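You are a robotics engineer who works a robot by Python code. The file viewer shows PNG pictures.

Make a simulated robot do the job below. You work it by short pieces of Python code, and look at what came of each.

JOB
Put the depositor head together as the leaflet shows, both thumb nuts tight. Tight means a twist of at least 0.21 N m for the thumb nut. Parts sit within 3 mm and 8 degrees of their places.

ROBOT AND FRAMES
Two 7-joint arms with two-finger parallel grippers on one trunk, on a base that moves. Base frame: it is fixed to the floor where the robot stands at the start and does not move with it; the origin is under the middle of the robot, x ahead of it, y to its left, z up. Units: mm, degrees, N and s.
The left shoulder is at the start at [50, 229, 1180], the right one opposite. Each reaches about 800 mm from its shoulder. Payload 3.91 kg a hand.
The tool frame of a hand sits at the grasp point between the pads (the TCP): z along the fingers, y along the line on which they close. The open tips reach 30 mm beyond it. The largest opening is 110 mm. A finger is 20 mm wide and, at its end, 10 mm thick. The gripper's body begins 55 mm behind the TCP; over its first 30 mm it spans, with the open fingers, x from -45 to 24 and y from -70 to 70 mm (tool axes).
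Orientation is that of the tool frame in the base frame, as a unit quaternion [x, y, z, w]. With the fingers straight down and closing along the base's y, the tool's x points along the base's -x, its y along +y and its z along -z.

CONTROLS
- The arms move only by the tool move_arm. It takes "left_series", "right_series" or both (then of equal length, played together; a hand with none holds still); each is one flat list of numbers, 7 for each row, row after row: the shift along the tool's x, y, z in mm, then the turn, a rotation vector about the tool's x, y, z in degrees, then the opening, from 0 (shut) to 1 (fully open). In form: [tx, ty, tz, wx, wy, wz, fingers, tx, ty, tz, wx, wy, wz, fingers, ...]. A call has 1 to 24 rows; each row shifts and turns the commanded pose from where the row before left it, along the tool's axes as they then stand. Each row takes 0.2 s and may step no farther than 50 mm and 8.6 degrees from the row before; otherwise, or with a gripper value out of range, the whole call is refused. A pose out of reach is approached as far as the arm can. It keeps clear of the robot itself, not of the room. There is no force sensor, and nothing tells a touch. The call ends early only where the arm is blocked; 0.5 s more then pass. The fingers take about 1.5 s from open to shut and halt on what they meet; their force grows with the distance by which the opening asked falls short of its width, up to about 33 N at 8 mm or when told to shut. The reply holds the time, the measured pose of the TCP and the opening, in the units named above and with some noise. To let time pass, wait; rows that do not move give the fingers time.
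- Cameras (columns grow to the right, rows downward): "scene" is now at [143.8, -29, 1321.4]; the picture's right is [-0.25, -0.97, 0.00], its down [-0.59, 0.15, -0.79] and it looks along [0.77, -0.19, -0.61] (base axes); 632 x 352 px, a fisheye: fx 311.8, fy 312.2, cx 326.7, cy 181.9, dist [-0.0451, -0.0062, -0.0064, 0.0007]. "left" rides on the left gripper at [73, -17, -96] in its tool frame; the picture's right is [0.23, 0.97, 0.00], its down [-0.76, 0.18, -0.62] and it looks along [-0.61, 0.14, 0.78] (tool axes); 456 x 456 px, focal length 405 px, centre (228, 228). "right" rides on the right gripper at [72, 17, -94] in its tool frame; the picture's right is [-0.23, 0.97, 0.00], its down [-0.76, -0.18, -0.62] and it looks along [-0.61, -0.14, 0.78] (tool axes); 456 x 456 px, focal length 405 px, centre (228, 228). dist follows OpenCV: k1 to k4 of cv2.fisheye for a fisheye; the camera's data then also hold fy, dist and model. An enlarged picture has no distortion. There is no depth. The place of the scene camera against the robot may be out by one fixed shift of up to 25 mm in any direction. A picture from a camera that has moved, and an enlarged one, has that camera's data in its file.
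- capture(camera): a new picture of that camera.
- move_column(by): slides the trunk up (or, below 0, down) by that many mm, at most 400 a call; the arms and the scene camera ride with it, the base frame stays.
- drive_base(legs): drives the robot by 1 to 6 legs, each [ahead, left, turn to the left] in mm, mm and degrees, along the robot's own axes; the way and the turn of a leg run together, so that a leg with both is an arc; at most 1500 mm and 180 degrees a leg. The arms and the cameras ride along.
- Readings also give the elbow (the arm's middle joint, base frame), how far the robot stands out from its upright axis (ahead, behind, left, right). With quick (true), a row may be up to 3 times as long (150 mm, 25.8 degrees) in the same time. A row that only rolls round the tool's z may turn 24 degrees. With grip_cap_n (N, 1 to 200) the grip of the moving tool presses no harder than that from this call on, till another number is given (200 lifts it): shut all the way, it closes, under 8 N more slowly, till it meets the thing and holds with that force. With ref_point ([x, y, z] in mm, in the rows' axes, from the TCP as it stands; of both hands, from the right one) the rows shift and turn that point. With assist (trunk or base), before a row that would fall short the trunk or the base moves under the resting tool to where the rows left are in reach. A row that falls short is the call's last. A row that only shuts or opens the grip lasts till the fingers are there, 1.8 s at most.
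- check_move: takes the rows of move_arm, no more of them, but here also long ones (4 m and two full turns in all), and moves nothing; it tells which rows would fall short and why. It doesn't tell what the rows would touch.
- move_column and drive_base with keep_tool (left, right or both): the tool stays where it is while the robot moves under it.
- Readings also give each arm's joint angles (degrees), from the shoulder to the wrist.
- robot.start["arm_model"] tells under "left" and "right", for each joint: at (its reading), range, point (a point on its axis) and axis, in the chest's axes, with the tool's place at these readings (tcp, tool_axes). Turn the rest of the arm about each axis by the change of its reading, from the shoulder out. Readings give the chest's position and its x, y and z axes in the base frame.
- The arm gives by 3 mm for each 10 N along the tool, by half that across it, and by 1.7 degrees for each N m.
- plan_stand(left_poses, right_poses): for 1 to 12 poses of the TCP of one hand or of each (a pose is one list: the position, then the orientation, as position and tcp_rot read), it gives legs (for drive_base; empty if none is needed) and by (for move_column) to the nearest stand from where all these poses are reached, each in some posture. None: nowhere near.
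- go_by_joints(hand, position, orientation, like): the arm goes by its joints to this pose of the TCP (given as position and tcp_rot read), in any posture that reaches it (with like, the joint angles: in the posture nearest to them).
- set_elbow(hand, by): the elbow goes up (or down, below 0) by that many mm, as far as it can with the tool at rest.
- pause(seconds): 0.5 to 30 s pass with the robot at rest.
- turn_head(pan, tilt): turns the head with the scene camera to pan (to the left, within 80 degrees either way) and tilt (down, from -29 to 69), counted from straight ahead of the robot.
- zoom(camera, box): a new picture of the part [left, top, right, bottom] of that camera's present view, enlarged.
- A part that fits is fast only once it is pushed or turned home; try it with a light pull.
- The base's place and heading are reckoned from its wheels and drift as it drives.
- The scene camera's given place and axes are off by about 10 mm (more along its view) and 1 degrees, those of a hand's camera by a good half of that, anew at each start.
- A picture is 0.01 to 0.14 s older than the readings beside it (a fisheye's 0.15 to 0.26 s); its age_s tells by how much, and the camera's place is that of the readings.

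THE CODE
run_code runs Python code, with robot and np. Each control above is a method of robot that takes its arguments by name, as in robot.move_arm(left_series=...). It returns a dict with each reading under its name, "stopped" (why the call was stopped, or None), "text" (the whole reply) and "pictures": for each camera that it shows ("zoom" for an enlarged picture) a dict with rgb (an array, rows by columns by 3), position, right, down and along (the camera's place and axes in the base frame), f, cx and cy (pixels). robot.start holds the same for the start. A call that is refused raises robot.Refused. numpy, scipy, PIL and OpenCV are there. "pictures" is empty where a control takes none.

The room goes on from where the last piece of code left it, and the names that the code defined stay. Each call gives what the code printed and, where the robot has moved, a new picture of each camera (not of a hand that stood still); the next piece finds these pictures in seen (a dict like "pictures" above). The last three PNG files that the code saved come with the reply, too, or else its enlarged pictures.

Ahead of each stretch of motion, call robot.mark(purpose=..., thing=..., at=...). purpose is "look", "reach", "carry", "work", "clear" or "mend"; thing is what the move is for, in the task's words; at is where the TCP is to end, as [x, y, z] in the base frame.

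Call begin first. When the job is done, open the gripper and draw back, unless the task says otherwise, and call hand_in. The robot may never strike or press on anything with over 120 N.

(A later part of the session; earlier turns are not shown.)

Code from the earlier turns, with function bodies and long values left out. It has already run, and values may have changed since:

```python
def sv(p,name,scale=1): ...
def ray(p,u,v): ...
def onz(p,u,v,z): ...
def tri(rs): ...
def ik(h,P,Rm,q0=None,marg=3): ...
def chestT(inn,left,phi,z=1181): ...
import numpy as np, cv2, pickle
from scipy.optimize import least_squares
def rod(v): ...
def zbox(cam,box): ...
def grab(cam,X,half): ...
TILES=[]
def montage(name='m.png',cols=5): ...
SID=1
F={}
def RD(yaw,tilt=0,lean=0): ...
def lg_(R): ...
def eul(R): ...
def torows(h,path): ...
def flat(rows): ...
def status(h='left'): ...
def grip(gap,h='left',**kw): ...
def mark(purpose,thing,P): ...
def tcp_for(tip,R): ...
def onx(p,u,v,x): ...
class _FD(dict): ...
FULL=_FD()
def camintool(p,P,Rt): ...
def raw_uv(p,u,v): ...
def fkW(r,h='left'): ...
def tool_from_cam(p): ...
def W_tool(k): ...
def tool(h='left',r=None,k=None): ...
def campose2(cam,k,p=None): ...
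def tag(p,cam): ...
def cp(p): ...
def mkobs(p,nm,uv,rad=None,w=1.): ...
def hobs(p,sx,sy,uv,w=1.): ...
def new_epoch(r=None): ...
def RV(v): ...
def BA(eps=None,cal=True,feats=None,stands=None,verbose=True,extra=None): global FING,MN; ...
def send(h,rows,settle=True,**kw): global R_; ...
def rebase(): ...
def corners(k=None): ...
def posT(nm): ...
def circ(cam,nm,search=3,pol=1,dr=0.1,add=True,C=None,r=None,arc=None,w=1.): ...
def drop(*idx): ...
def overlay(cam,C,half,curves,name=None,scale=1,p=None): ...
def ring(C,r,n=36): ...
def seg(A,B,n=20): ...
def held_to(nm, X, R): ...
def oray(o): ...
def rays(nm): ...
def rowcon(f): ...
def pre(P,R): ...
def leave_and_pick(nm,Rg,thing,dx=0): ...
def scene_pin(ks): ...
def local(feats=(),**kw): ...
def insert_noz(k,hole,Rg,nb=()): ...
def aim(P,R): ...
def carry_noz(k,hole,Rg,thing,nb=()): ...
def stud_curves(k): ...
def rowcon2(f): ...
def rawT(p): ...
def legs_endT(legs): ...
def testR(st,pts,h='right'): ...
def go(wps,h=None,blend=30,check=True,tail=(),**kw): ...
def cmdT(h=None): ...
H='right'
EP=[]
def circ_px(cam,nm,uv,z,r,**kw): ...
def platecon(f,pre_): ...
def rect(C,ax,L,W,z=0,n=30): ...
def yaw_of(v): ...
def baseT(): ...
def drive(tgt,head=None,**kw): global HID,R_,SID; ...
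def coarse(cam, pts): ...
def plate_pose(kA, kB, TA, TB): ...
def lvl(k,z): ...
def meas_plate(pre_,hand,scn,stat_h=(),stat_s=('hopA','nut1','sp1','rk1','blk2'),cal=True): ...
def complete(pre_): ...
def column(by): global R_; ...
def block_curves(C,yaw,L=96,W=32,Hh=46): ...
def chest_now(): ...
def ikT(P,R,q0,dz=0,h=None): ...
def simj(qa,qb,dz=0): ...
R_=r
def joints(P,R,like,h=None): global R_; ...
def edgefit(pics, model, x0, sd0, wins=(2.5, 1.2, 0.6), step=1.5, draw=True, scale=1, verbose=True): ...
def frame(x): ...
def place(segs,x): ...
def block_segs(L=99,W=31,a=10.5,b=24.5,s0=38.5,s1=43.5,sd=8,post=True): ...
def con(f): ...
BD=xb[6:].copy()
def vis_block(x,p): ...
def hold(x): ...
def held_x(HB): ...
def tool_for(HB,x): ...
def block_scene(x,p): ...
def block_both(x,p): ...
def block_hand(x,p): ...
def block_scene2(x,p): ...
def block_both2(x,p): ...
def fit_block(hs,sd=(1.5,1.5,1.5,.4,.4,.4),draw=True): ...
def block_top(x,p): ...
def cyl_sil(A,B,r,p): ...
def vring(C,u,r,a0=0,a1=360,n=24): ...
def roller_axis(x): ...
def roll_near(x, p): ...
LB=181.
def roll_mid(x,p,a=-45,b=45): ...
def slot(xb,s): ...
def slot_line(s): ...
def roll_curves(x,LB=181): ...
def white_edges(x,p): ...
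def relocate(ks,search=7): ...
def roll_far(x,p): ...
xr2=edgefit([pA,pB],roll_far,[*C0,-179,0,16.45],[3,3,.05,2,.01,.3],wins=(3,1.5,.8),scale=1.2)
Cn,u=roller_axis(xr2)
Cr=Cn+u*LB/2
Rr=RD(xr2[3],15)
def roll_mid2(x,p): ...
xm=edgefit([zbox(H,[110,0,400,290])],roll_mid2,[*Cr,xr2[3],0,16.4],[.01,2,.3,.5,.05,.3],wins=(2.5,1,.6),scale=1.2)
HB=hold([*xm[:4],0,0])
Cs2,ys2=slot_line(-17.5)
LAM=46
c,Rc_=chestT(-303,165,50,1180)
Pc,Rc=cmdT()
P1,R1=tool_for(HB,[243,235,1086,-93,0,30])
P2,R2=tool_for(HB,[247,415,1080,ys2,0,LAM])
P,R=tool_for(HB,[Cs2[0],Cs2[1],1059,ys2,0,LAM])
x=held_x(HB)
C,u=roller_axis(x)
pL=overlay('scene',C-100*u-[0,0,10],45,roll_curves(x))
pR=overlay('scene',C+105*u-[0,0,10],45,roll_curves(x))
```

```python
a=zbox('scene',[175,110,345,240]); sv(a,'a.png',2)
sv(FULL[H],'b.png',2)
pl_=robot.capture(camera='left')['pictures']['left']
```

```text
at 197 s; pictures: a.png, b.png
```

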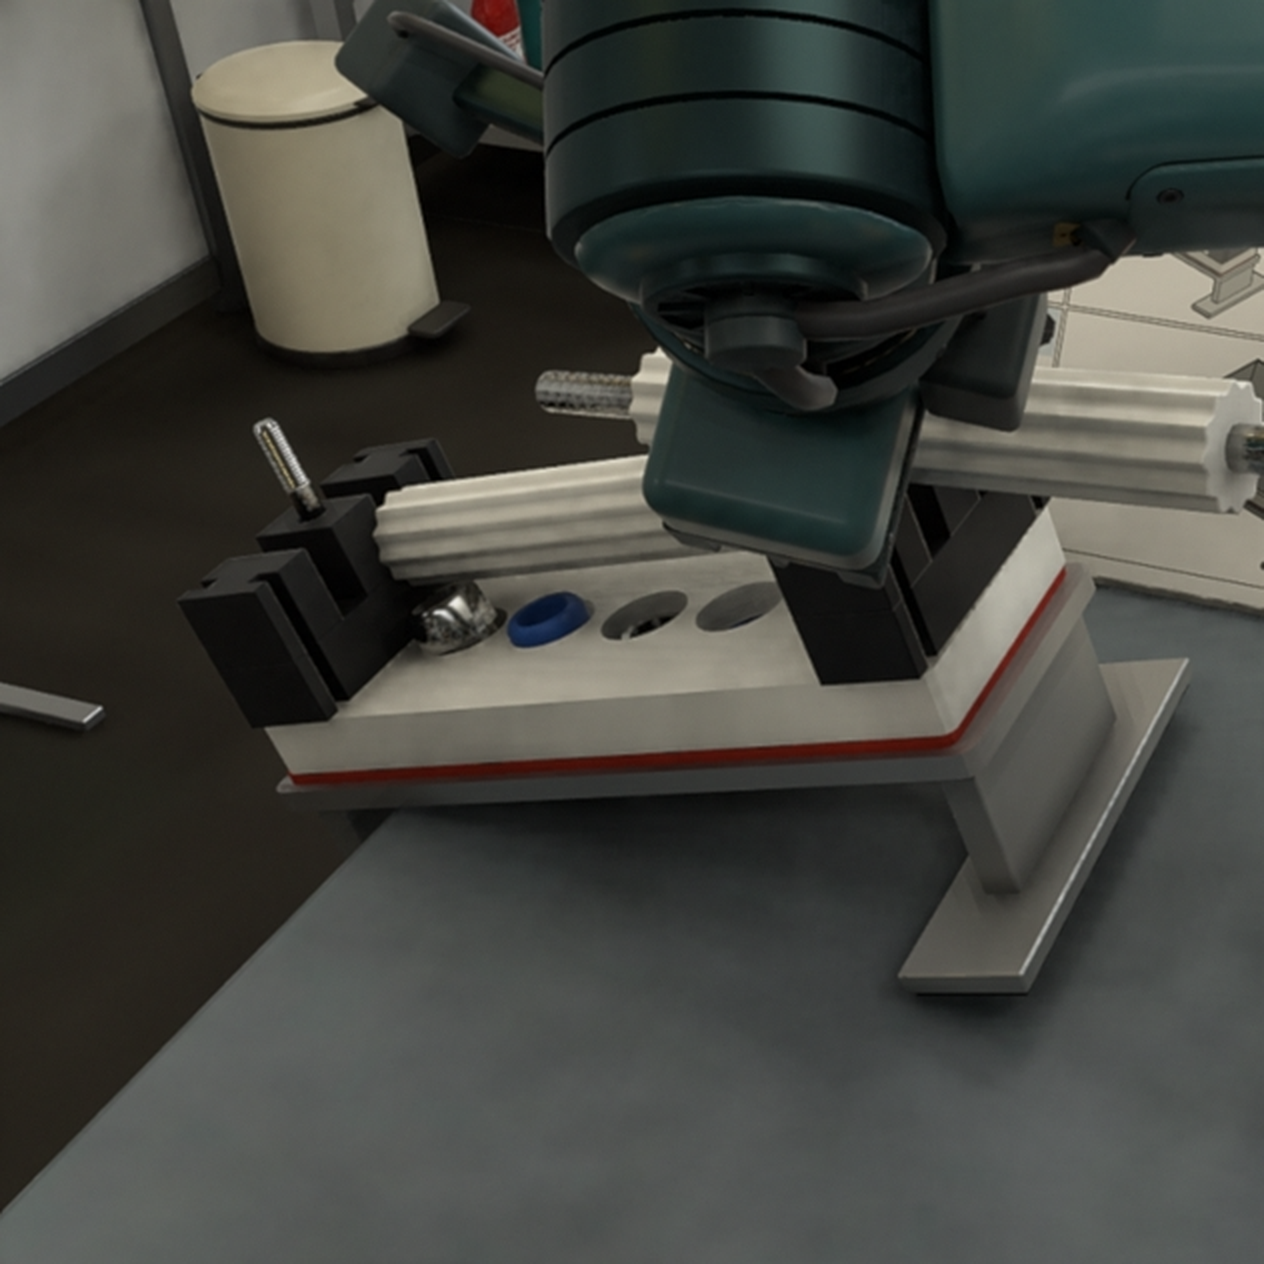

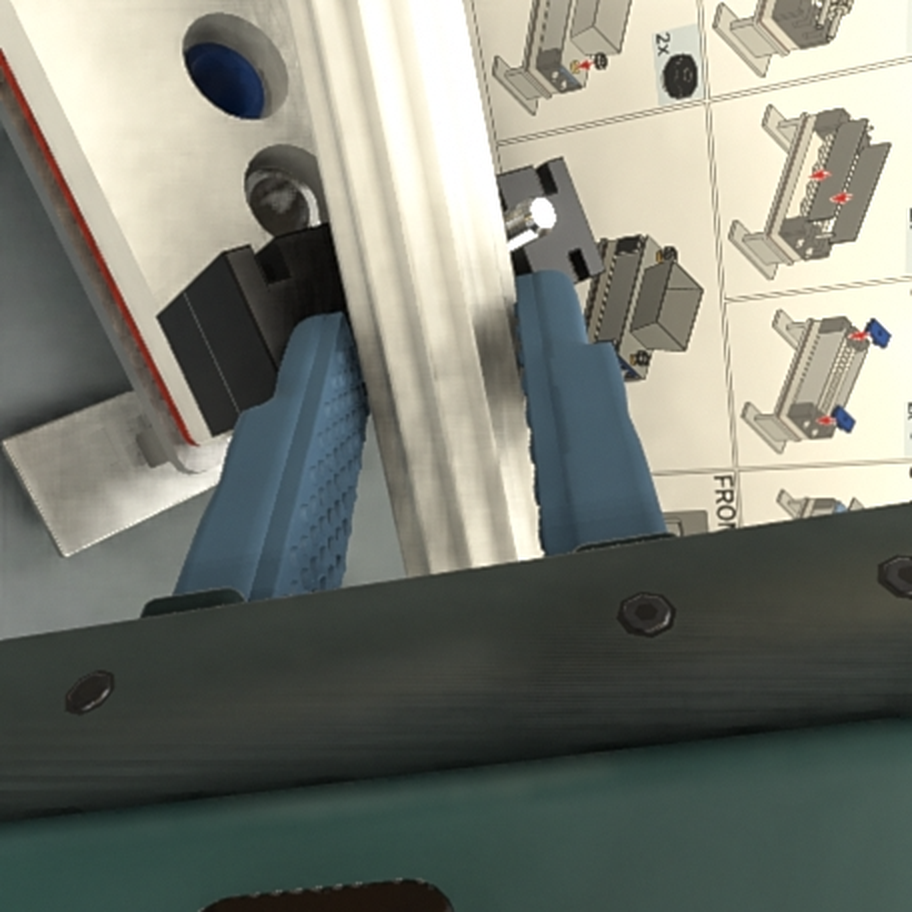

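```python
def pnp(obs,x0):
    def res(x):
        C,R=frame(x); out=[]
        for p,uv,X in obs:
            o,d=ray(cp(p),*uv); v=C+R@np.array(X,float)-o; out+=list(v-d*(v@d))
        return out
    s=least_squares(res,x0); print('pnp',s.x.round(2),'res',np.linalg.norm(s.fun.reshape(-1,3),axis=1).round(1)); return s.x
fh=FULL[H]
obs=[(a,(264/2,424/2),(0,108,105.6)),(a,(179/2,601/2),(-49.6,123.75,72.1)),(a,(251/2,726/2),(-49.6,123.75,24)),(a,(326/2,720/2),(-49.6,92.25,24)),
     (a,(822/2,684/2),(-49.6,-92.25,24)),(a,(920/2,677/2),(-49.6,-123.75,24)),(a,(1048/2,510/2),(47,-123,23.3)),(fh,(541/2,214/2),(0,-108,105.6)),
     (a,(644/2,615/2),(0,0,23.3)),(fh,(236/2,66/2),(0,-36,23.3))]
xa=pnp(obs,[285,530,935,0,0,-13]); C,R=frame(xa)
print('studs',C+R@[0,108,105.6],C+R@[0,-108,105.6])
def onplane(p,uv,C,R,axis,val):
    o,d=ray(cp(p),*uv); o=R.T@(o-C); d=R.T@d; return (o+d*(val-o[axis])/d[axis]).round(1)
for nm,uv,ax_,v in [('foot front-left top',(900,977),2,-56),('foot front-right top',(1022,976),2,-56),('foot back-right top',(1188,659),2,-56),('leg front-left bottom',(987,892),2,-56),('leg front-right bottom',(1021,891),2,-56),('leg back-right',(1116,716),2,-56),('plate front-right top',(975,755),2,0),('plate front-left top',(277,790),2,0),('plate back-right',(1094,575),2,0)]:
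    print(nm,onplane(a,(uv[0]/2,uv[1]/2),C,R,ax_,v))
print('hand cam foot corners',onplane(fh,(3/2,443/2),C,R,2,-56),onplane(fh,(67/2,555/2),C,R,2,-56))
for (u1,v1),(u2,v2) in [((900,977),(3,443)),((1022,976),(67,555))]:
    X,r_=tri([ray(cp(a),u1/2,v1/2),ray(cp(fh),u2/2,v2/2)]); print('tri',X,r_,R.T@(X-C))
print('table edge',onz(cp(a),395/2,812/2,900),onz(cp(a),0,1215/2,900))
print('tool',tool()[0])
```

```text
pnp [292.05 525.83 929.91  -0.17   0.53 -17.3 ] res [0.6 0.9 0.4 0.2 0.4 0.5 1.6 0.5 0.9 1. ]
studs [293.07 660.34 998.62] [ 293.07  454.11 1062.84]
foot front-left top [ -80.1 -100.6  -56. ]
foot front-right top [ -79.9 -139.5  -56. ]
foot back-right top [  81.8 -137.7  -56. ]
leg front-left bottom [ -42.1 -112.7  -56. ]
leg front-right bottom [ -42. -124.  -56.]
leg back-right [  49.2 -122.5  -56. ]
plate front-right top [ -52.8 -133.1   -0. ]
plate front-left top [-51.3 127.    0. ]
plate back-right [  43.7 -134.2    0. ]
hand cam foot corners [-80.4 -99.3 -56. ] [ -79.1 -138.   -56. ]
tri [211.58 414.1  906.37] [0.6, 0.6] [-79.92 -99.67 -56.47]
tri [212.75 376.99 917.19] [0.3, 0.3] [ -78.75 -138.33  -57.17]
table edge [236.1 597.7 900. ] [ 66.86 599.31 900.  ]
tool [ 245.51  428.32 1075.42]
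at 197 s; pictures: none, as the robot has not moved
```

```python
Pt,Rt=tool()
def inhand(z): # z: centre x, centre z in the tool, pitch about the tool's y
    C=Pt+Rt@[z[0],0.45,z[1]]; u=Rt@(rod([0,np.radians(z[2]),0])@[-1,0,0]); return C,u
def res(z):
    C,u=inhand(z); out=[]
    for p,uv,s in[(pL,(333,337),-136),(pR,(498,266),136),(pR,(290,250),90.5)]:
        o,d=ray(cp(p),*uv); v=C+s*u-o; out+=list(v-d*(v@d))
    return out
s=least_squares(res,[0,25,-15]); print(s.x,np.linalg.norm(s.fun.reshape(-1,3),axis=1)); C,u=inhand(s.x); print(C,u,'before',HB[0],HB[1][:,0])
ut=Rt.T@u; print('axis depth at pad centre',s.x[1]-s.x[0]*ut[2]/ut[0])
Pc,Rc=cmdT()
mark('mend','second roller, drawn clear of the stand',Pc+[-110,-40,70])
go([(Pc+[-12,0,25],None,0,10),(Pc+[-110,-40,70],None,0,30)],blend=15)
a2=zbox('scene',[175,110,345,240]); sv(a2,'a.png',1.6)
```

```text
[-16.21  21.4  -29.72] [3.6  1.6  0.35]
[ 263.72  418.16 1058.51] [-0.19 -0.97  0.18] before [-0.44  0.45 24.79] [-0.97 -0.   -0.26]
axis depth at pad centre 30.656028232733917
ep 44 8 rows; meas-cmd [-1.39 -0.8   0.52] [-0.1   0.12 -0.2 ]
t 199.8 at [ 134.58  386.23 1145.88] ypr [-79.32  10.19 -46.95] gap 31.8 q [ 114.   42.  -95.  126. -114.  107.   32.] chest z 1178.7 stopped None
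at 200 s; pictures: scene, right, a.png
```

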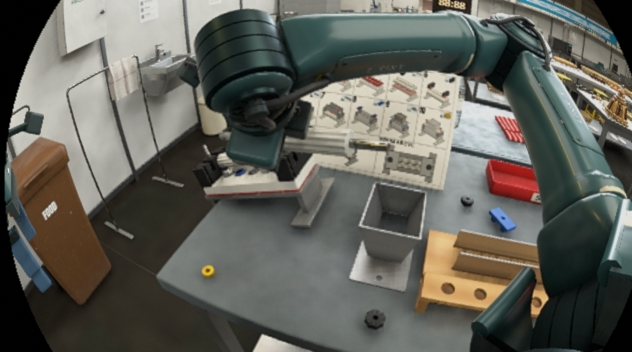

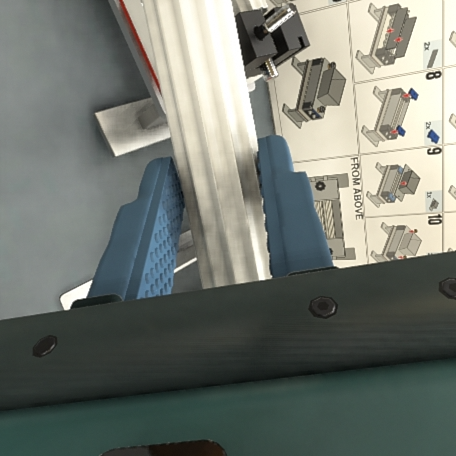

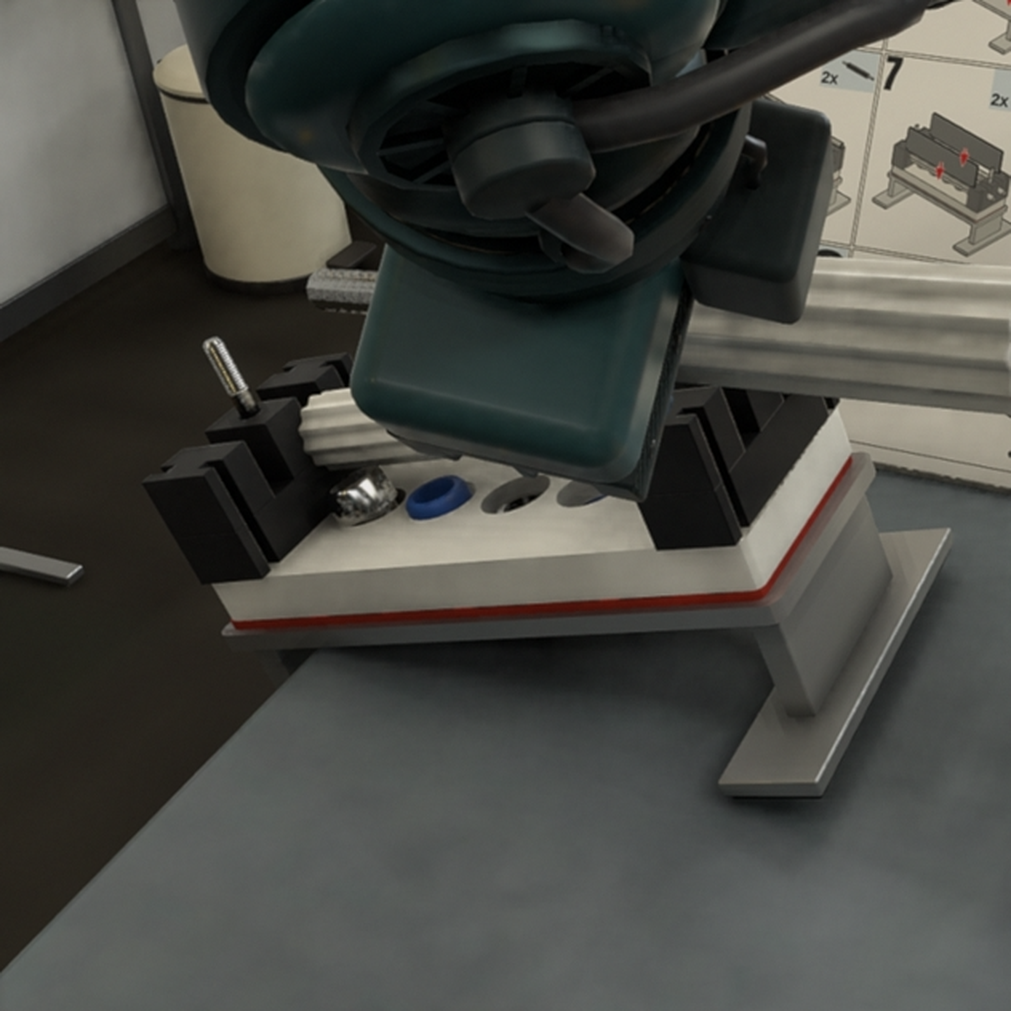

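```python
HB=(np.array([s.x[0],.45,s.x[1]]),np.c_[ut,[0,1,0],np.cross(ut,[0,1,0])]); print(HB[1],np.linalg.det(HB[1]))
P,R=tool_for(HB,[108,390,950,-90,0,0]); print(P,eul(R))
mark('mend','second roller, laid on the bench',P-[0,0,33])
P1,R1=tool_for(HB,[112,385,1040,-92,0,15])
go([(P1,R1,0,22),(P,R,0,20)],blend=30)
scene_pin(('hopA','nut1','sp1','rk1','rk2','cap1')); local()
x=held_x(HB); print(x); C,u=roller_axis(x)
pL=overlay('scene',C-110*u,45,roll_curves(x)); pR=overlay('scene',C+110*u,45,roll_curves(x)); montage('a.png')
```

```text
[[-0.87  0.    0.5 ]
 [-0.    1.    0.  ]
 [-0.5   0.   -0.87]] 0.9999999999999998
[107.55 393.47 976.62] [-90.    29.72  -0.  ]
ep 45 10 rows; meas-cmd [ 0.22 -0.66 -0.05] [-0.06 -0.3  -0.12]
t 203.2 at [107.77 392.81 976.57] ypr [-89.95  29.65  -0.34] gap 31.8 q [  90.   61.  -97.  126. -109.   58.   30.] chest z 1175.9 stopped None
rms 0.03 worst [(45, 's', 'rk1', 0.05), (45, 's', 'cap1', 0.04), (45, 's', 'sp1', 0.02), (45, 's', 'hopA', 0.02)]
tool [107.75 392.84 976.6 ] [-90.    29.73  -0.35] sd [0.56 0.56 0.55 0.08 0.08 0.08] dl [-0.32 -0.43 -0.3   0.12 -0.05 -0.05] stand [-490.27  134.57   11.88]
[108.33 389.37 949.97 -90.17   0.01   0.3 ]
at 203 s; pictures: scene, right, a.png
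```

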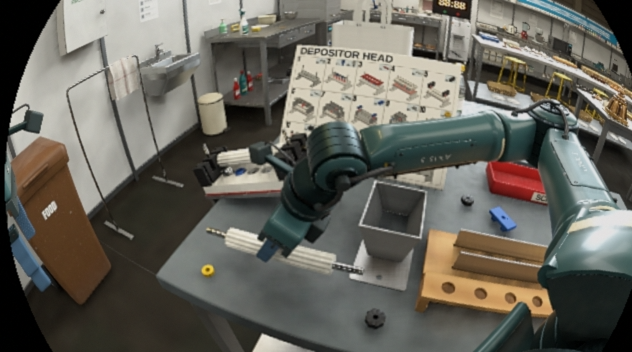

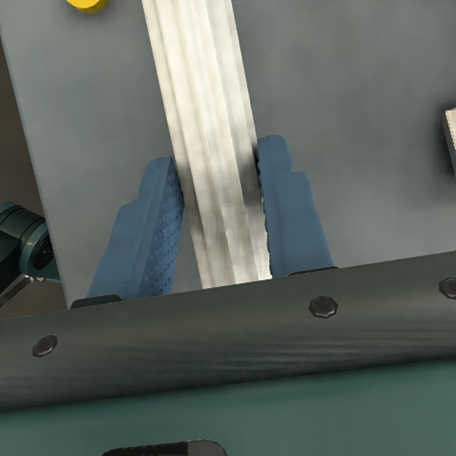

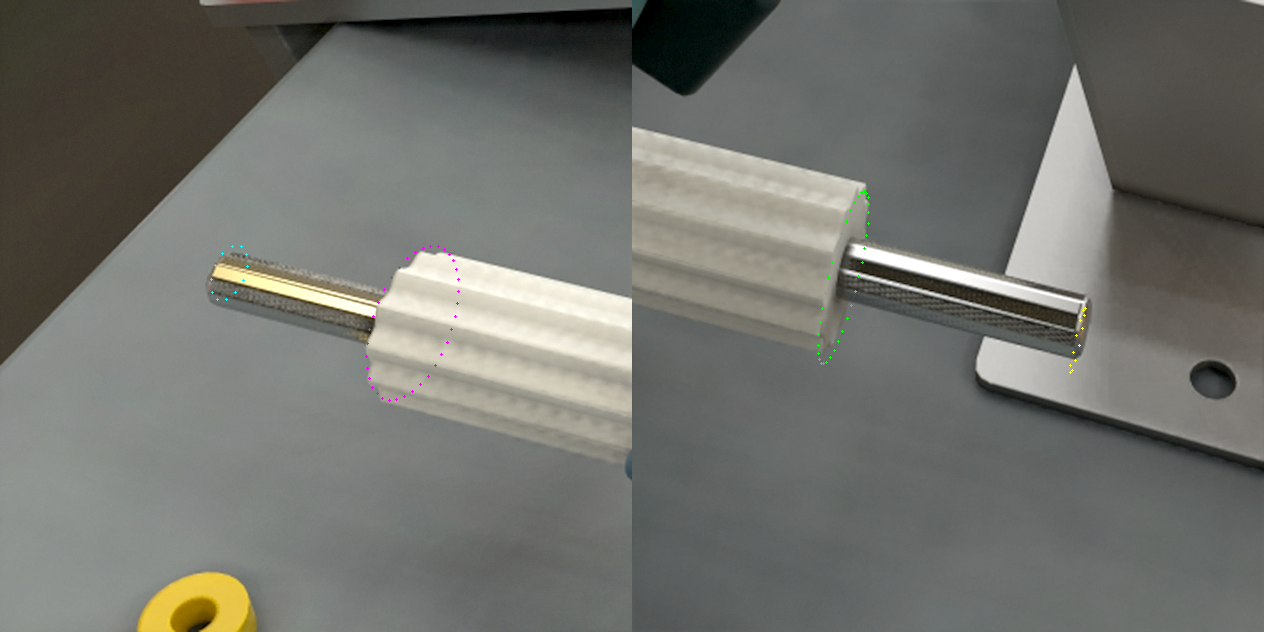

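```python
Pc,Rc=cmdT()
go([(Pc+[0,0,-25],RV([1.1,0,0])@Rc,0,12),(Pc+[0,0,-33.8],None,0,4)],blend=0,settle=False)
send(H,[[0]*6+[54/110]],settle=False)
mark('mend','stand, to be taken by its left stud',[293,662,1005])
go([(Pc+[0,-12,20],None,54,25),([195,400,1120],RD(-40,5),40)],blend=25,settle=False)
drive((-303,390,50.3))
relocate(['hopA','nut1','sp1'])
a=zbox('scene',[230,110,420,260]); sv(a,'a.png',1.8)
```

```text
ep 46 6 rows; meas-cmd [-0.46 -1.3  -0.11] [-0.2   0.03  0.19]
t 204.7 at [107.09 392.18 942.71] ypr [-89.83  30.62   0.04] gap 31.8 q [  85.   61.  -99.  125. -115.   54.   32.] chest z 1175.9 stopped None
ep 48 11 rows; meas-cmd [ 0.3  -0.39 -1.41] [-0.15  0.1   0.07]
t 208.6 at [ 195.3   399.61 1118.59] ypr [-39.95   4.98   0.18] gap 40.0 q [106.  46. -90.  88. -75.  99. -45.] chest z 1175.9 stopped None
from [-298.7  168.1   50.5] leg [168.2 144.8  -0.2]
stopped None []
base [-308.2  387.2   50.5]
t 211.3 at [ 188.81  622.91 1118.79] ypr [-40.12   5.08   0.18] gap 40.0 q [106.  46. -90.  88. -75.  99. -45.] chest z 1176.6 stopped None
scene hopA [142.07 230.8  903.05] d [-0.7   2.66] r 4.74
scene nut1 [ 62.08 218.09 916.97] d [3.55 0.9 ] r 4.23
scene sp1 [ 53.82 509.36 908.62] d [-0.6   2.99] r 4.53
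rms 1.91 worst [(49, 's', 'nut1', 3.29), (49, 's', 'hopA', 0.4), (49, 's', 'sp1', 0.08)]
tool [ 189.18  619.61 1118.74] [-40.2    5.11   0.17] sd [0.56 0.56 0.55 0.08 0.08 0.08] dl [-0.04  0.34  0.14  0.01 -0.04 -0.03] stand [-490.2   131.79   11.83]
scene nut1 rejected [-0.7  1.8  0. ]
rms 0.01 worst [(49, 's', 'hopA', 0.01), (49, 's', 'sp1', 0.01)]
tool [ 189.57  619.9  1118.74] [-40.12   5.11   0.17] sd [0.56 0.56 0.55 0.08 0.08 0.08] dl [-0.04  0.34  0.14  0.01 -0.04 -0.03] stand [-489.15  131.18   11.91]
at 211 s; pictures: scene, right, left, a.png
```

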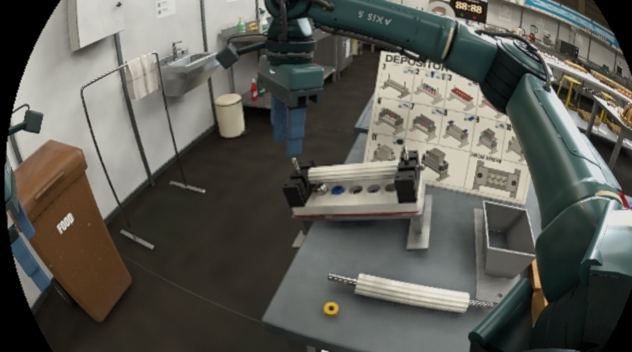

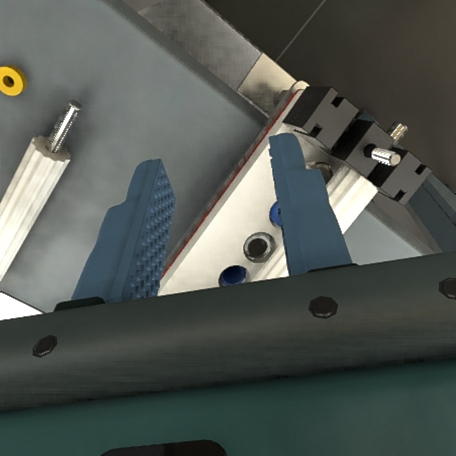

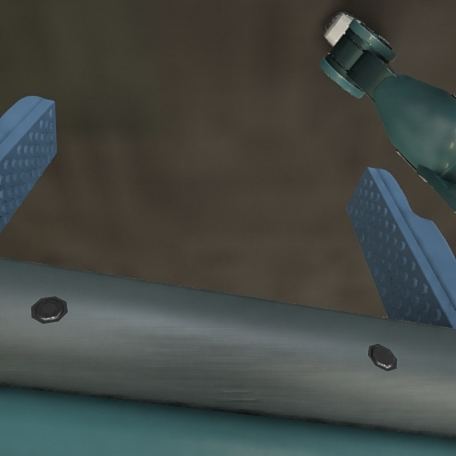

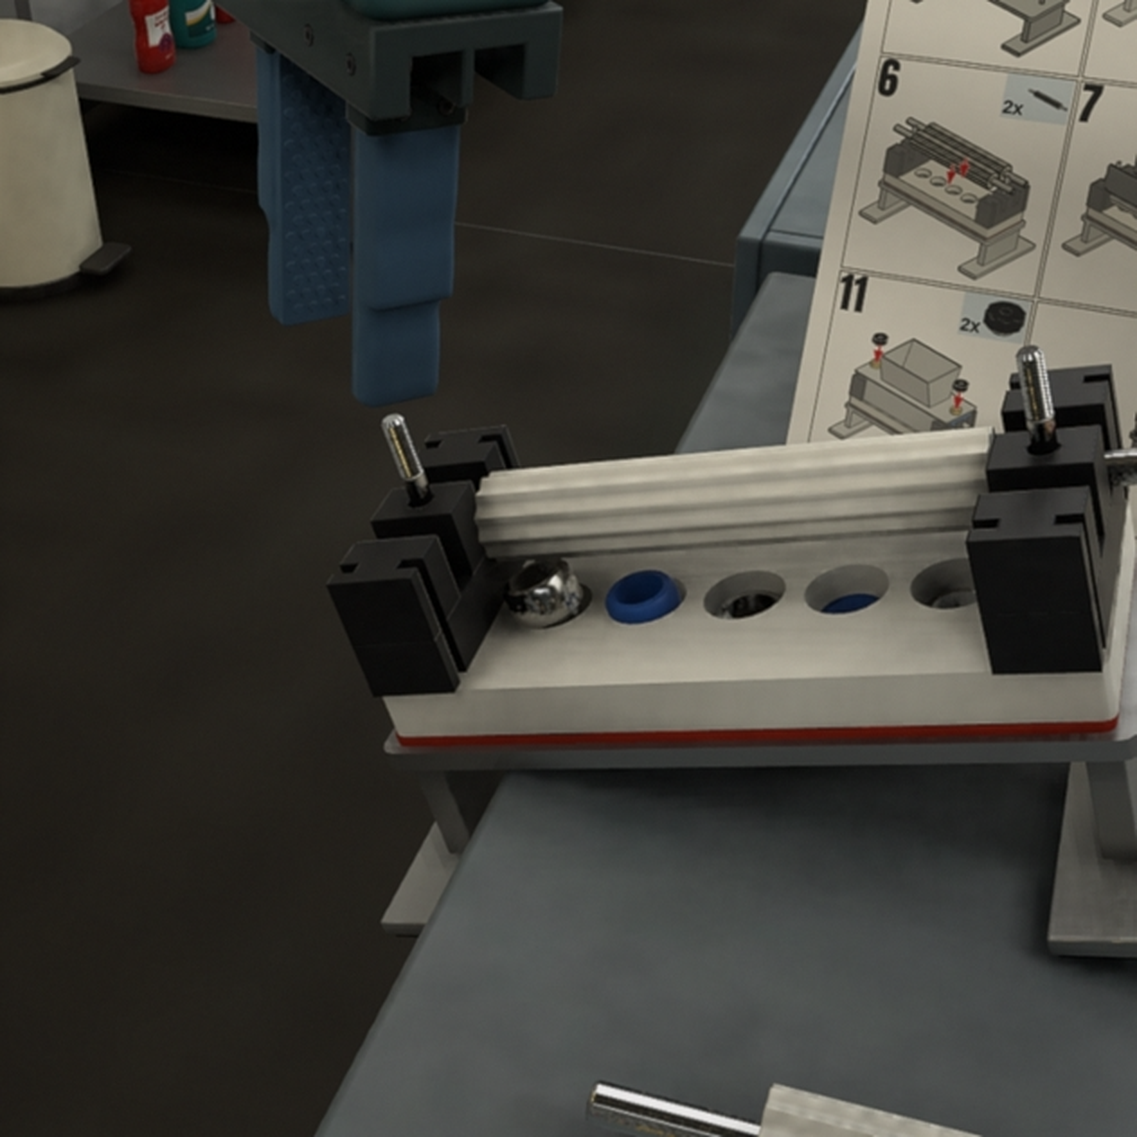

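```python
circ(H,'sp1',dr=.08,search=3); TILES.clear(); BA(eps=[len(EP)-1],cal=False,feats=[],stands=[SID]); rebase()
b=zbox(H,[225,30,445,250]); 
def stand_segs(x,p):
    S=[]
    for sy in(1,-1):
        blk=[s for s in block_segs(*BD) if max(s[0][0],s[1][0])<-20]
        if p['cam']=='scene':
            L,W=BD[:2]; blk+=[((-L/2,t*W/2,0),(-L/2,t*W/2,-48)) for t in(-1,1)]+[((-L/2,-W/2,-48),(-L/2,W/2,-48))]
        elif sy==-1: continue
        else: blk=block_segs(*BD)
        S+=[(np.add(s[0],(0,108*sy,72.1)),np.add(s[1],(0,108*sy,72.1))) for s in blk]
    if p['cam']=='scene': S+=[((-48,-118,3),(-48,118,3))]
    return place(S,x)
xa2=edgefit([a,b],stand_segs,xa,[3,3,3,1,.5,1],wins=(3,1.5,.8),draw=False); C,R=frame(xa2)
foot=place([((-80,99,-56),(-80,139,-56)),((-80,139,-56),(80,139,-56)),((-80,99,-56),(80,99,-56))],xa2)
overlay(None,None,None,[np.concatenate([seg(*s,10) for s in stand_segs(xa2,b)]),np.concatenate([seg(*s,30) for s in foot]),seg([100,599,900],[400,599,900],80),[C+R@[0,108,105.6]]],'a.png',p=b,scale=2)
print('stud',C+R@[0,108,105.6],'foot inner',C+R@[-80,99,-56],C+R@[80,99,-56],'pivot',C+R@[0,-101,-64])
print(tri([ray(cp(a),393/1.8,420/1.8),ray(cp(FULL[H]),395,158)]))
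```

```text
right sp1 [ 54.85 507.38 908.62] d [0.43 1.  ] r 4.53
rms 0.01 worst [(49, 's', 'hopA', 0.01), (49, 'r', 'sp1', 0.01), (49, 's', 'sp1', 0.01)]
tool [ 189.2   619.05 1118.82] [-40.12   5.11   0.19] sd [0.5  0.51 0.54 0.08 0.08 0.08] dl [-0.11  0.22  0.22 -0.01 -0.03 -0.02] stand [-489.46  130.44   11.91]
edgefit [289.66 523.83 934.71  -0.3   -1.71 -17.88] sd [0.13 0.07 0.13 0.05 0.07 0.04] n [(468, 506), (150, 252)] med 0.19
stud [ 288.36  659.04 1002.03] foot inner [212.6  601.27 848.67] [372.53 600.43 853.45] pivot [289.95 408.06 904.82]
(array([ 288.66,  657.45, 1000.93]), [0.6, 0.6])
at 211 s; pictures: a.png
```

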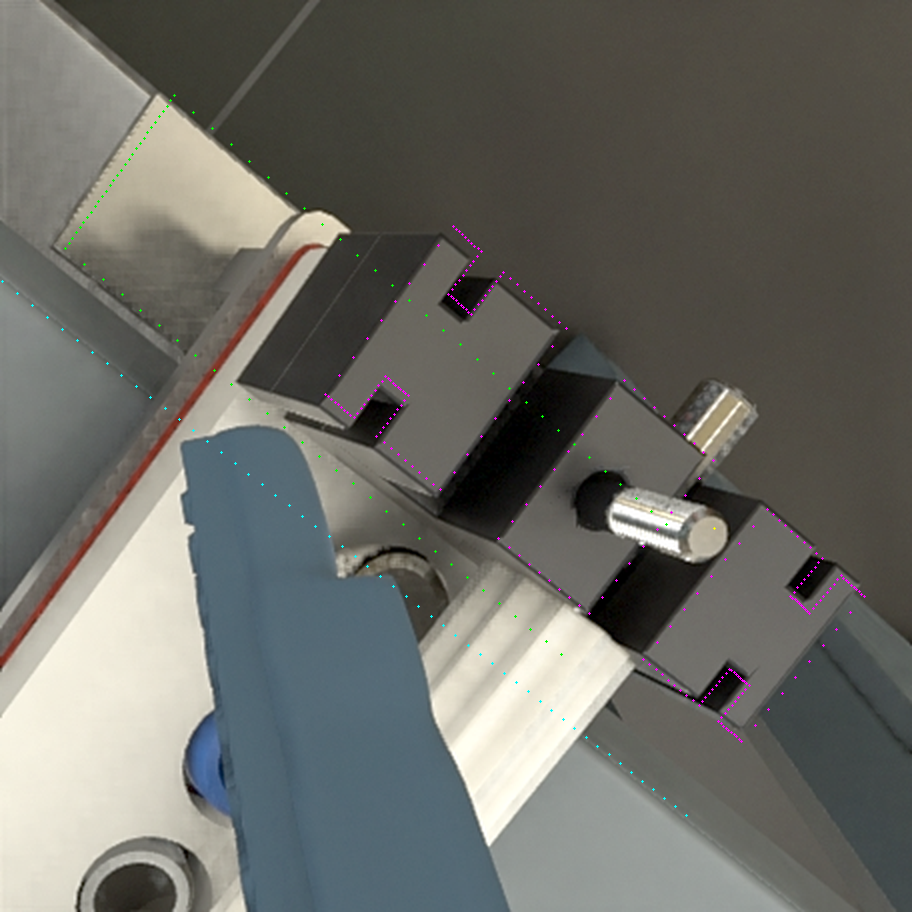

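```python
RHO=-17.5; dS=RV([RHO,0,0])@[0,0,1.]; print(dS)
Sx=np.array([289.5,658,1000.5]); Rs_=RV([RHO,0,0])@RD(0)
P=tcp_for(Sx+14*dS,Rs_)
go([(P+30*dS+[-15,0,0],Rs_,34,36),(P,Rs_,34,14)],blend=20)
scene_pin(['hopA','sp1']); local()
co=list(corners().values())
p1=overlay(H,Sx,22,[[Sx,Sx-33*dS],co],scale=1.38); p2=overlay('scene',Sx,40,[[Sx,Sx-33*dS],co]); montage('a.png')
```

```text
[0.   0.3  0.95]
ep 50 9 rows; meas-cmd [0.71 0.76 1.52] [ 0.06 -0.06  0.1 ]
t 214.0 at [ 290.21  671.99 1043.98] ypr [ 0.1  -0.06 17.44] gap 34.2 q [  97.   18.  -99.   34.  -87.  108. -115.] chest z 1176.6 stopped None
rms 0.01 worst [(50, 's', 'hopA', 0.01), (50, 's', 'sp1', 0.01)]
tool [ 290.21  671.97 1043.99] [ 0.06 -0.03 17.41] sd [0.56 0.56 0.55 0.08 0.08 0.08] dl [-0.35 -0.25 -0.11  0.05  0.04 -0.02] stand [-489.46  130.44   11.91]
at 214 s; pictures: scene, right, a.png
```

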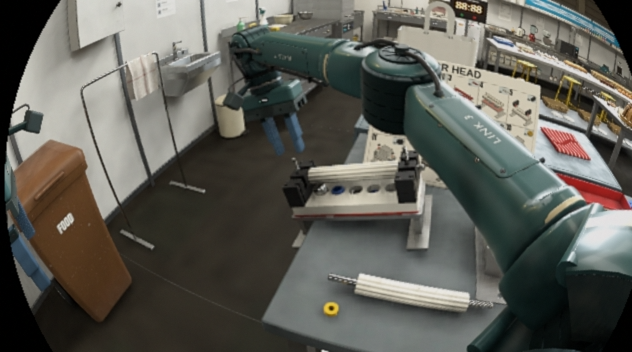

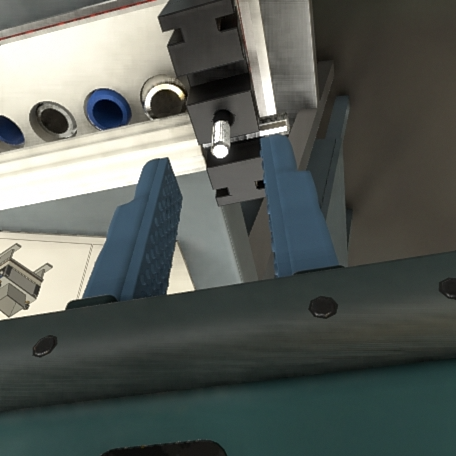

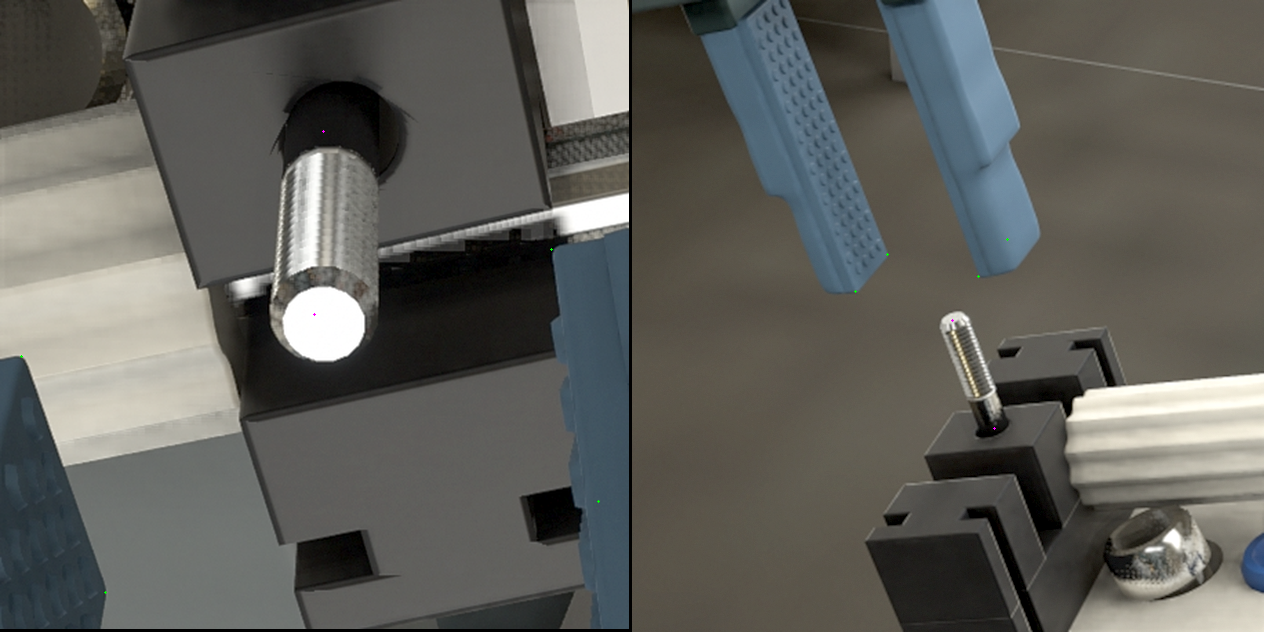

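```python
Sx,_=tri([ray(cp(p1),324/1.38,323/1.38),ray(cp(p2),955-632,318)]); print(Sx,_)
P,R=aim(tcp_for(Sx-28*dS,Rs_),Rs_)
go([(P,R,30,10)],tail=[0])
assert R_['right_finger_gap']<9
Pg,Rg_=cmdT()
piv=np.array([Sx[0],0,899.6]); piv[1]=Sx[1]-(RV([RHO,0,0])@[0,209,169.6])[1]; print(piv)
def arc(rho,dl=0): 
    Q=RV([rho-RHO,0,0]); return piv+Q@(Pg-piv)+[0,dl,0],Q@Rg_
mark('mend','stand, lifted back onto the bench',arc(0)[0]-[0,80,0])
go([(*arc(RHO+1,1),0,3),(*arc(RHO+3,2),0,4),(*arc(RHO+6,2.5),0,5)],blend=0)
a=zbox('scene',[260,110,450,260]); sv(a,'a.png',1.6)
```

```text
[ 290.77  658.1  1000.09] [0.3, 0.3]
ep 51 7 rows; meas-cmd [ 1.68 -0.31  1.15] [-0.   -0.11  0.07]
t 216.8 at [ 291.74  657.66 1001.62] ypr [ 0.07 -0.11 17.5 ] gap 7.8 q [  94.   22. -100.   42.  -88.  104. -111.] chest z 1176.6 stopped None
[290.77 407.77 899.6 ]
ep 52 8 rows; meas-cmd [ 2.06  0.26 -6.23] [-0.76  0.05  0.36]
t 219.4 at [ 292.12  648.81 1019.84] ypr [ 0.36  0.05 12.26] gap 7.9 q [  96.   29.  -97.   53.  -87.  102. -107.] chest z 1176.3 stopped None
at 219 s; pictures: scene, right, a.png
```

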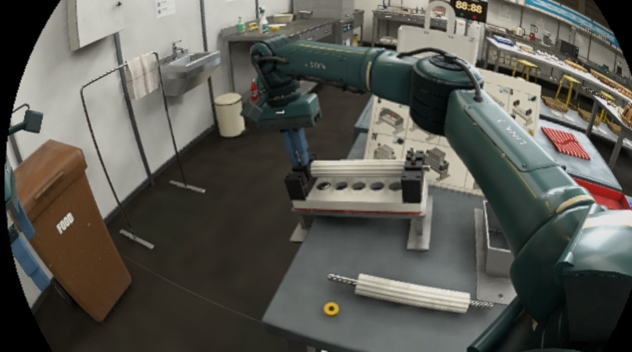

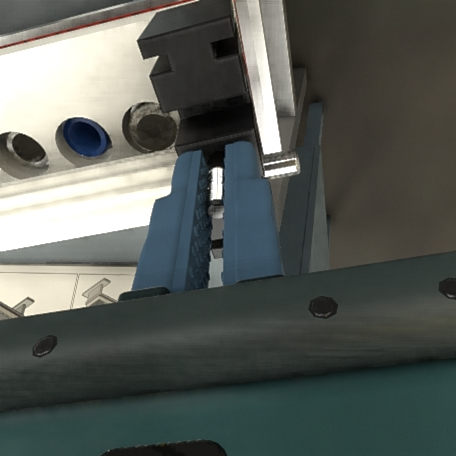

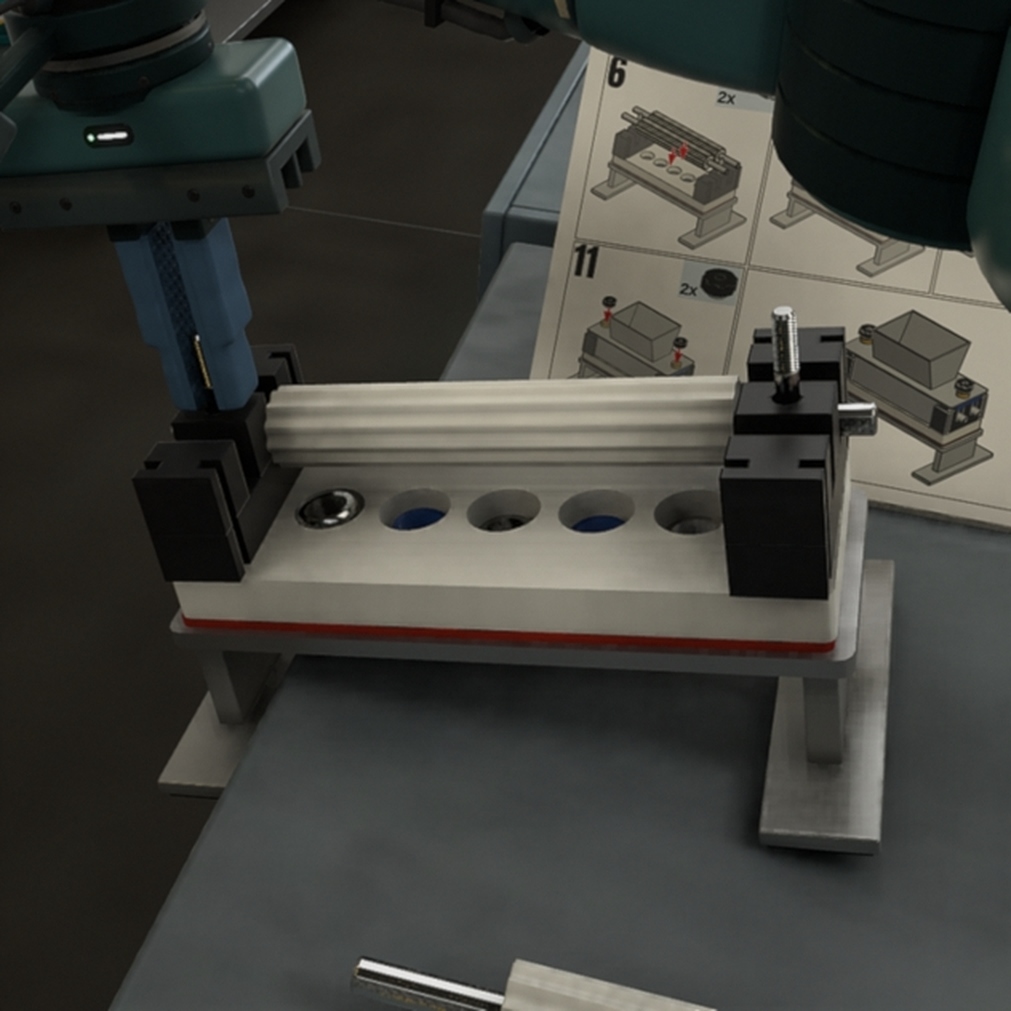

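```python
def arc2(rho,dl=0,dz=7.5):
    P,R=arc(rho,dl); return P+[-1.2,0,dz],R
go([(*arc2(-9,2.5,4),0,7),(*arc2(-5,2),0,8),(*arc2(-1,1),0,8),(*arc2(2,0),0,6)],blend=0,settle=False)
a=zbox('scene',[260,110,450,260]); sv(a,'a.png',1.6)
overlay(H,tool()[0]+[0,0,-12],25,[[tool()[0]]],'b.png');
```

```text
ep 53 11 rows; meas-cmd [ 3.15 -0.53 -4.23] [ 0.18  0.13 -0.07]
t 222.1 at [ 292.    609.41 1081.47] ypr [-0.07  0.13 -2.18] gap 7.8 q [ 102.   46.  -91.   74.  -84.   97. -102.] chest z 1175.8 stopped None
at 222 s; pictures: scene, right, a.png, b.png
```

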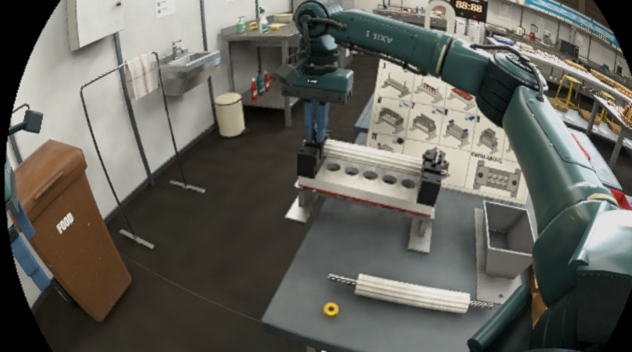

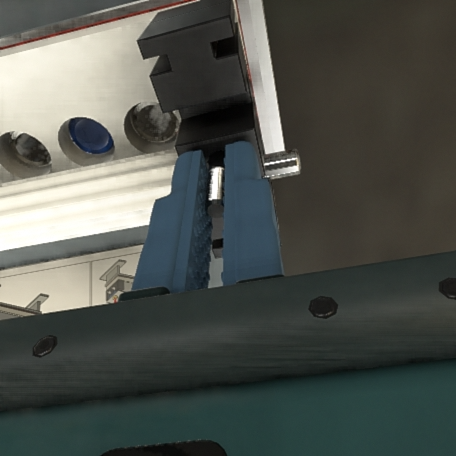

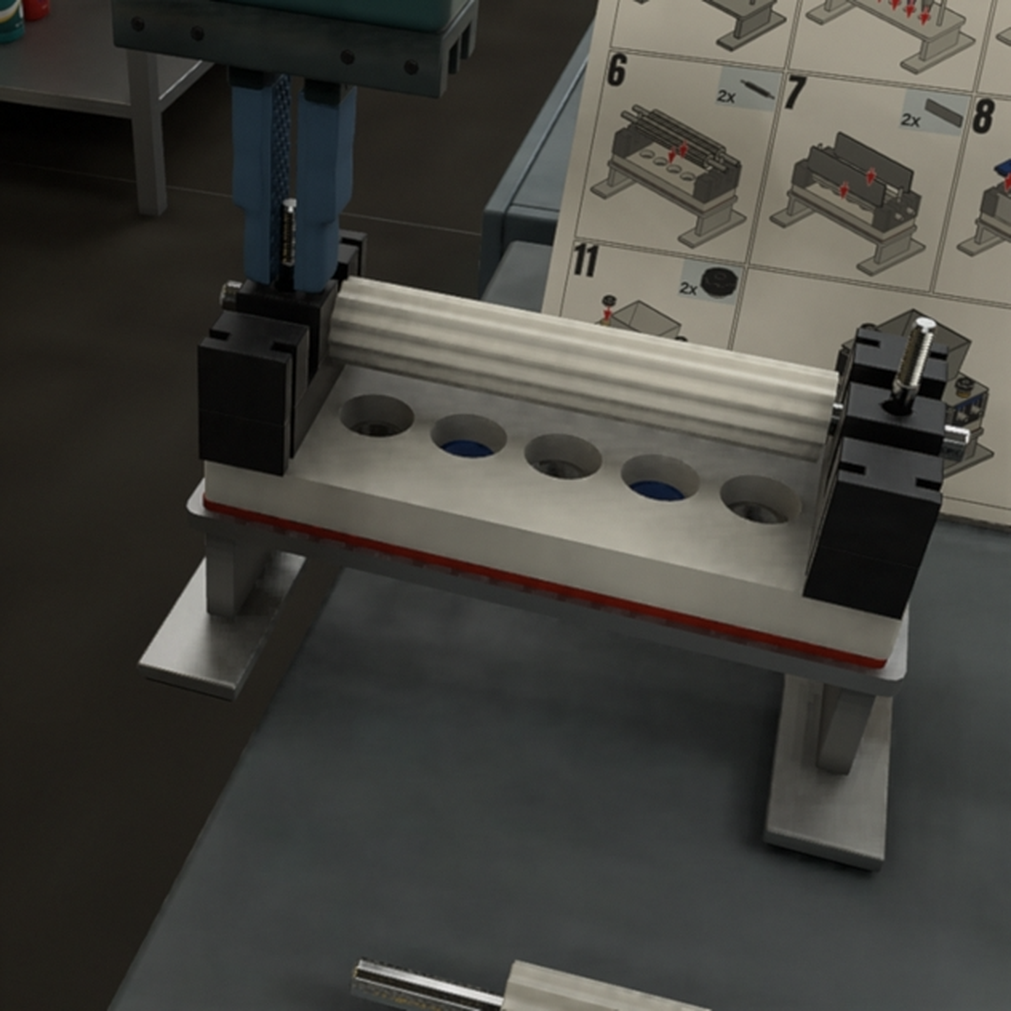

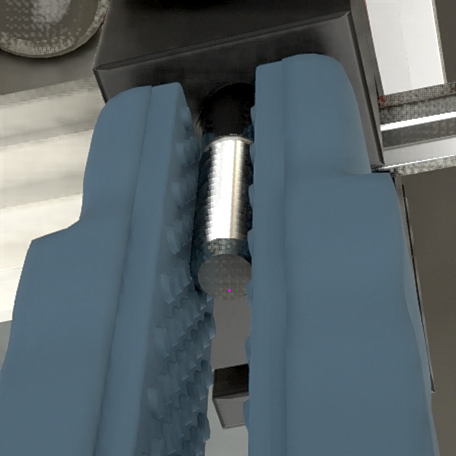

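```python
Pc,Rc=cmdT()
go([(Pc+[0,-34,-2.5],None,0,6)],settle=False)
a=zbox('scene',[270,110,460,260]); sv(a,'a.png',1.4)
```

```text
ep 54 7 rows; meas-cmd [0.11 8.07 4.83] [1.83 0.   0.33]
t 223.9 at [ 288.97  584.01 1088.03] ypr [ 0.33 -0.   -3.83] gap 7.8 q [ 102.   52.  -90.   80.  -84.   97. -102.] chest z 1176.8 stopped None
at 224 s; pictures: scene, right, a.png
```

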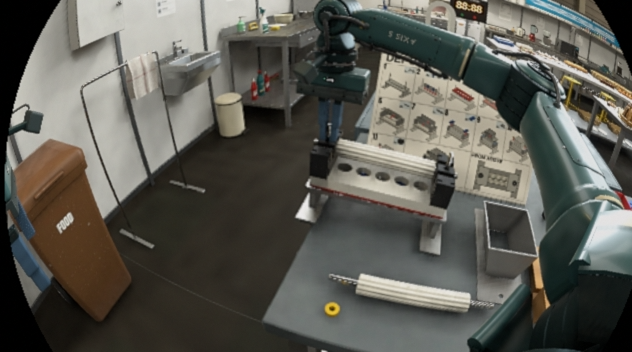

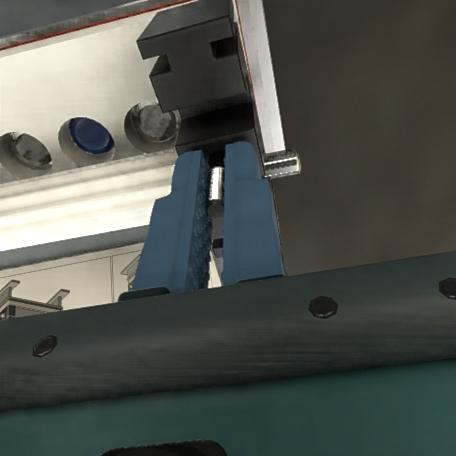

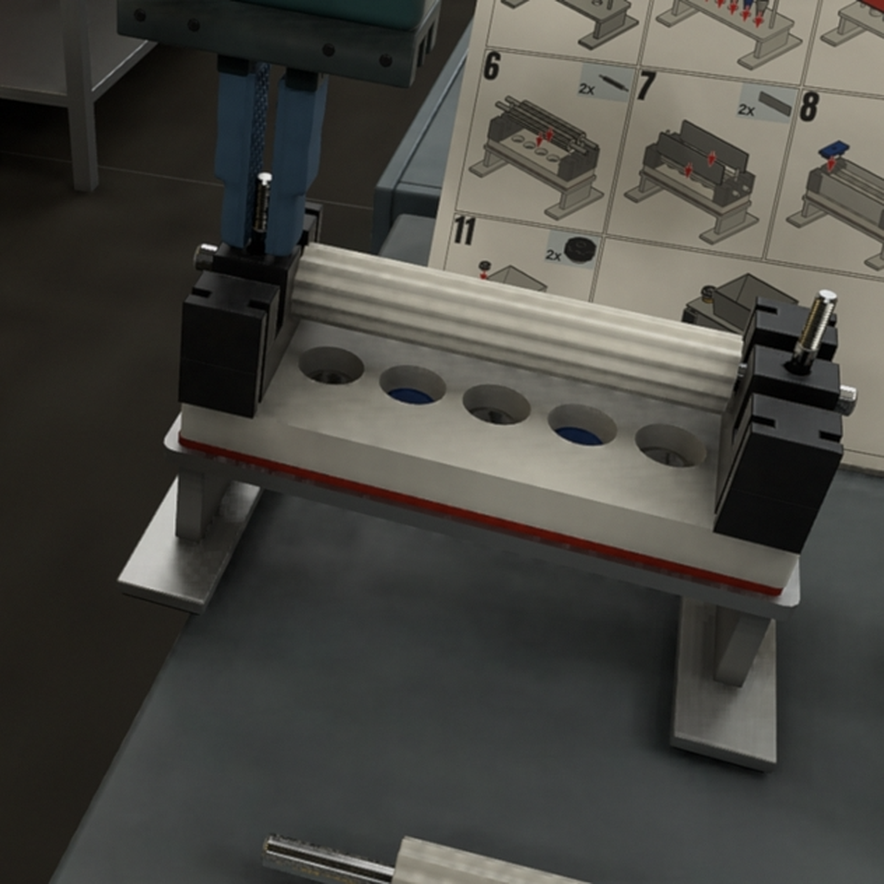

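```python
Pt,Rt=tool()
def stand_pnp(a,pts,sc,x0):
    return pnp([(a,(u/sc,v/sc),X) for (u,v),X in pts],x0)
xs_=stand_pnp(a,[((672,738),(-80,-99,-56)),((777,760),(-80,-139,-56)),((118,579),(-80,139,-56)),((204,598),(-80,99,-56)),((264,178),(0,108,105.6)),((825,295),(0,-108,105.6))],1.4,[290,485,970,0,0,4])
assert abs(xs_[3])<4
Pc,Rc=cmdT()
go([(Pc+[-2,-50,0],None,0,6)],settle=False)
a=zbox('scene',[280,110,480,270]); sv(a,'a.png',1.4)
```

```text
pnp [292.45 485.04 972.77  -0.66  -1.47   3.15] res [1.6 1.3 0.9 1.4 0.  0.2]
ep 55 10 rows; meas-cmd [1.62 7.66 4.83] [ 1.79 -0.12  0.15]
t 226.1 at [ 288.48  533.6  1088.03] ypr [ 0.15 -0.12 -3.79] gap 7.9 q [ 103.   61.  -90.   89.  -83.   98. -102.] chest z 1177.3 stopped None
at 226 s; pictures: scene, right, a.png
```

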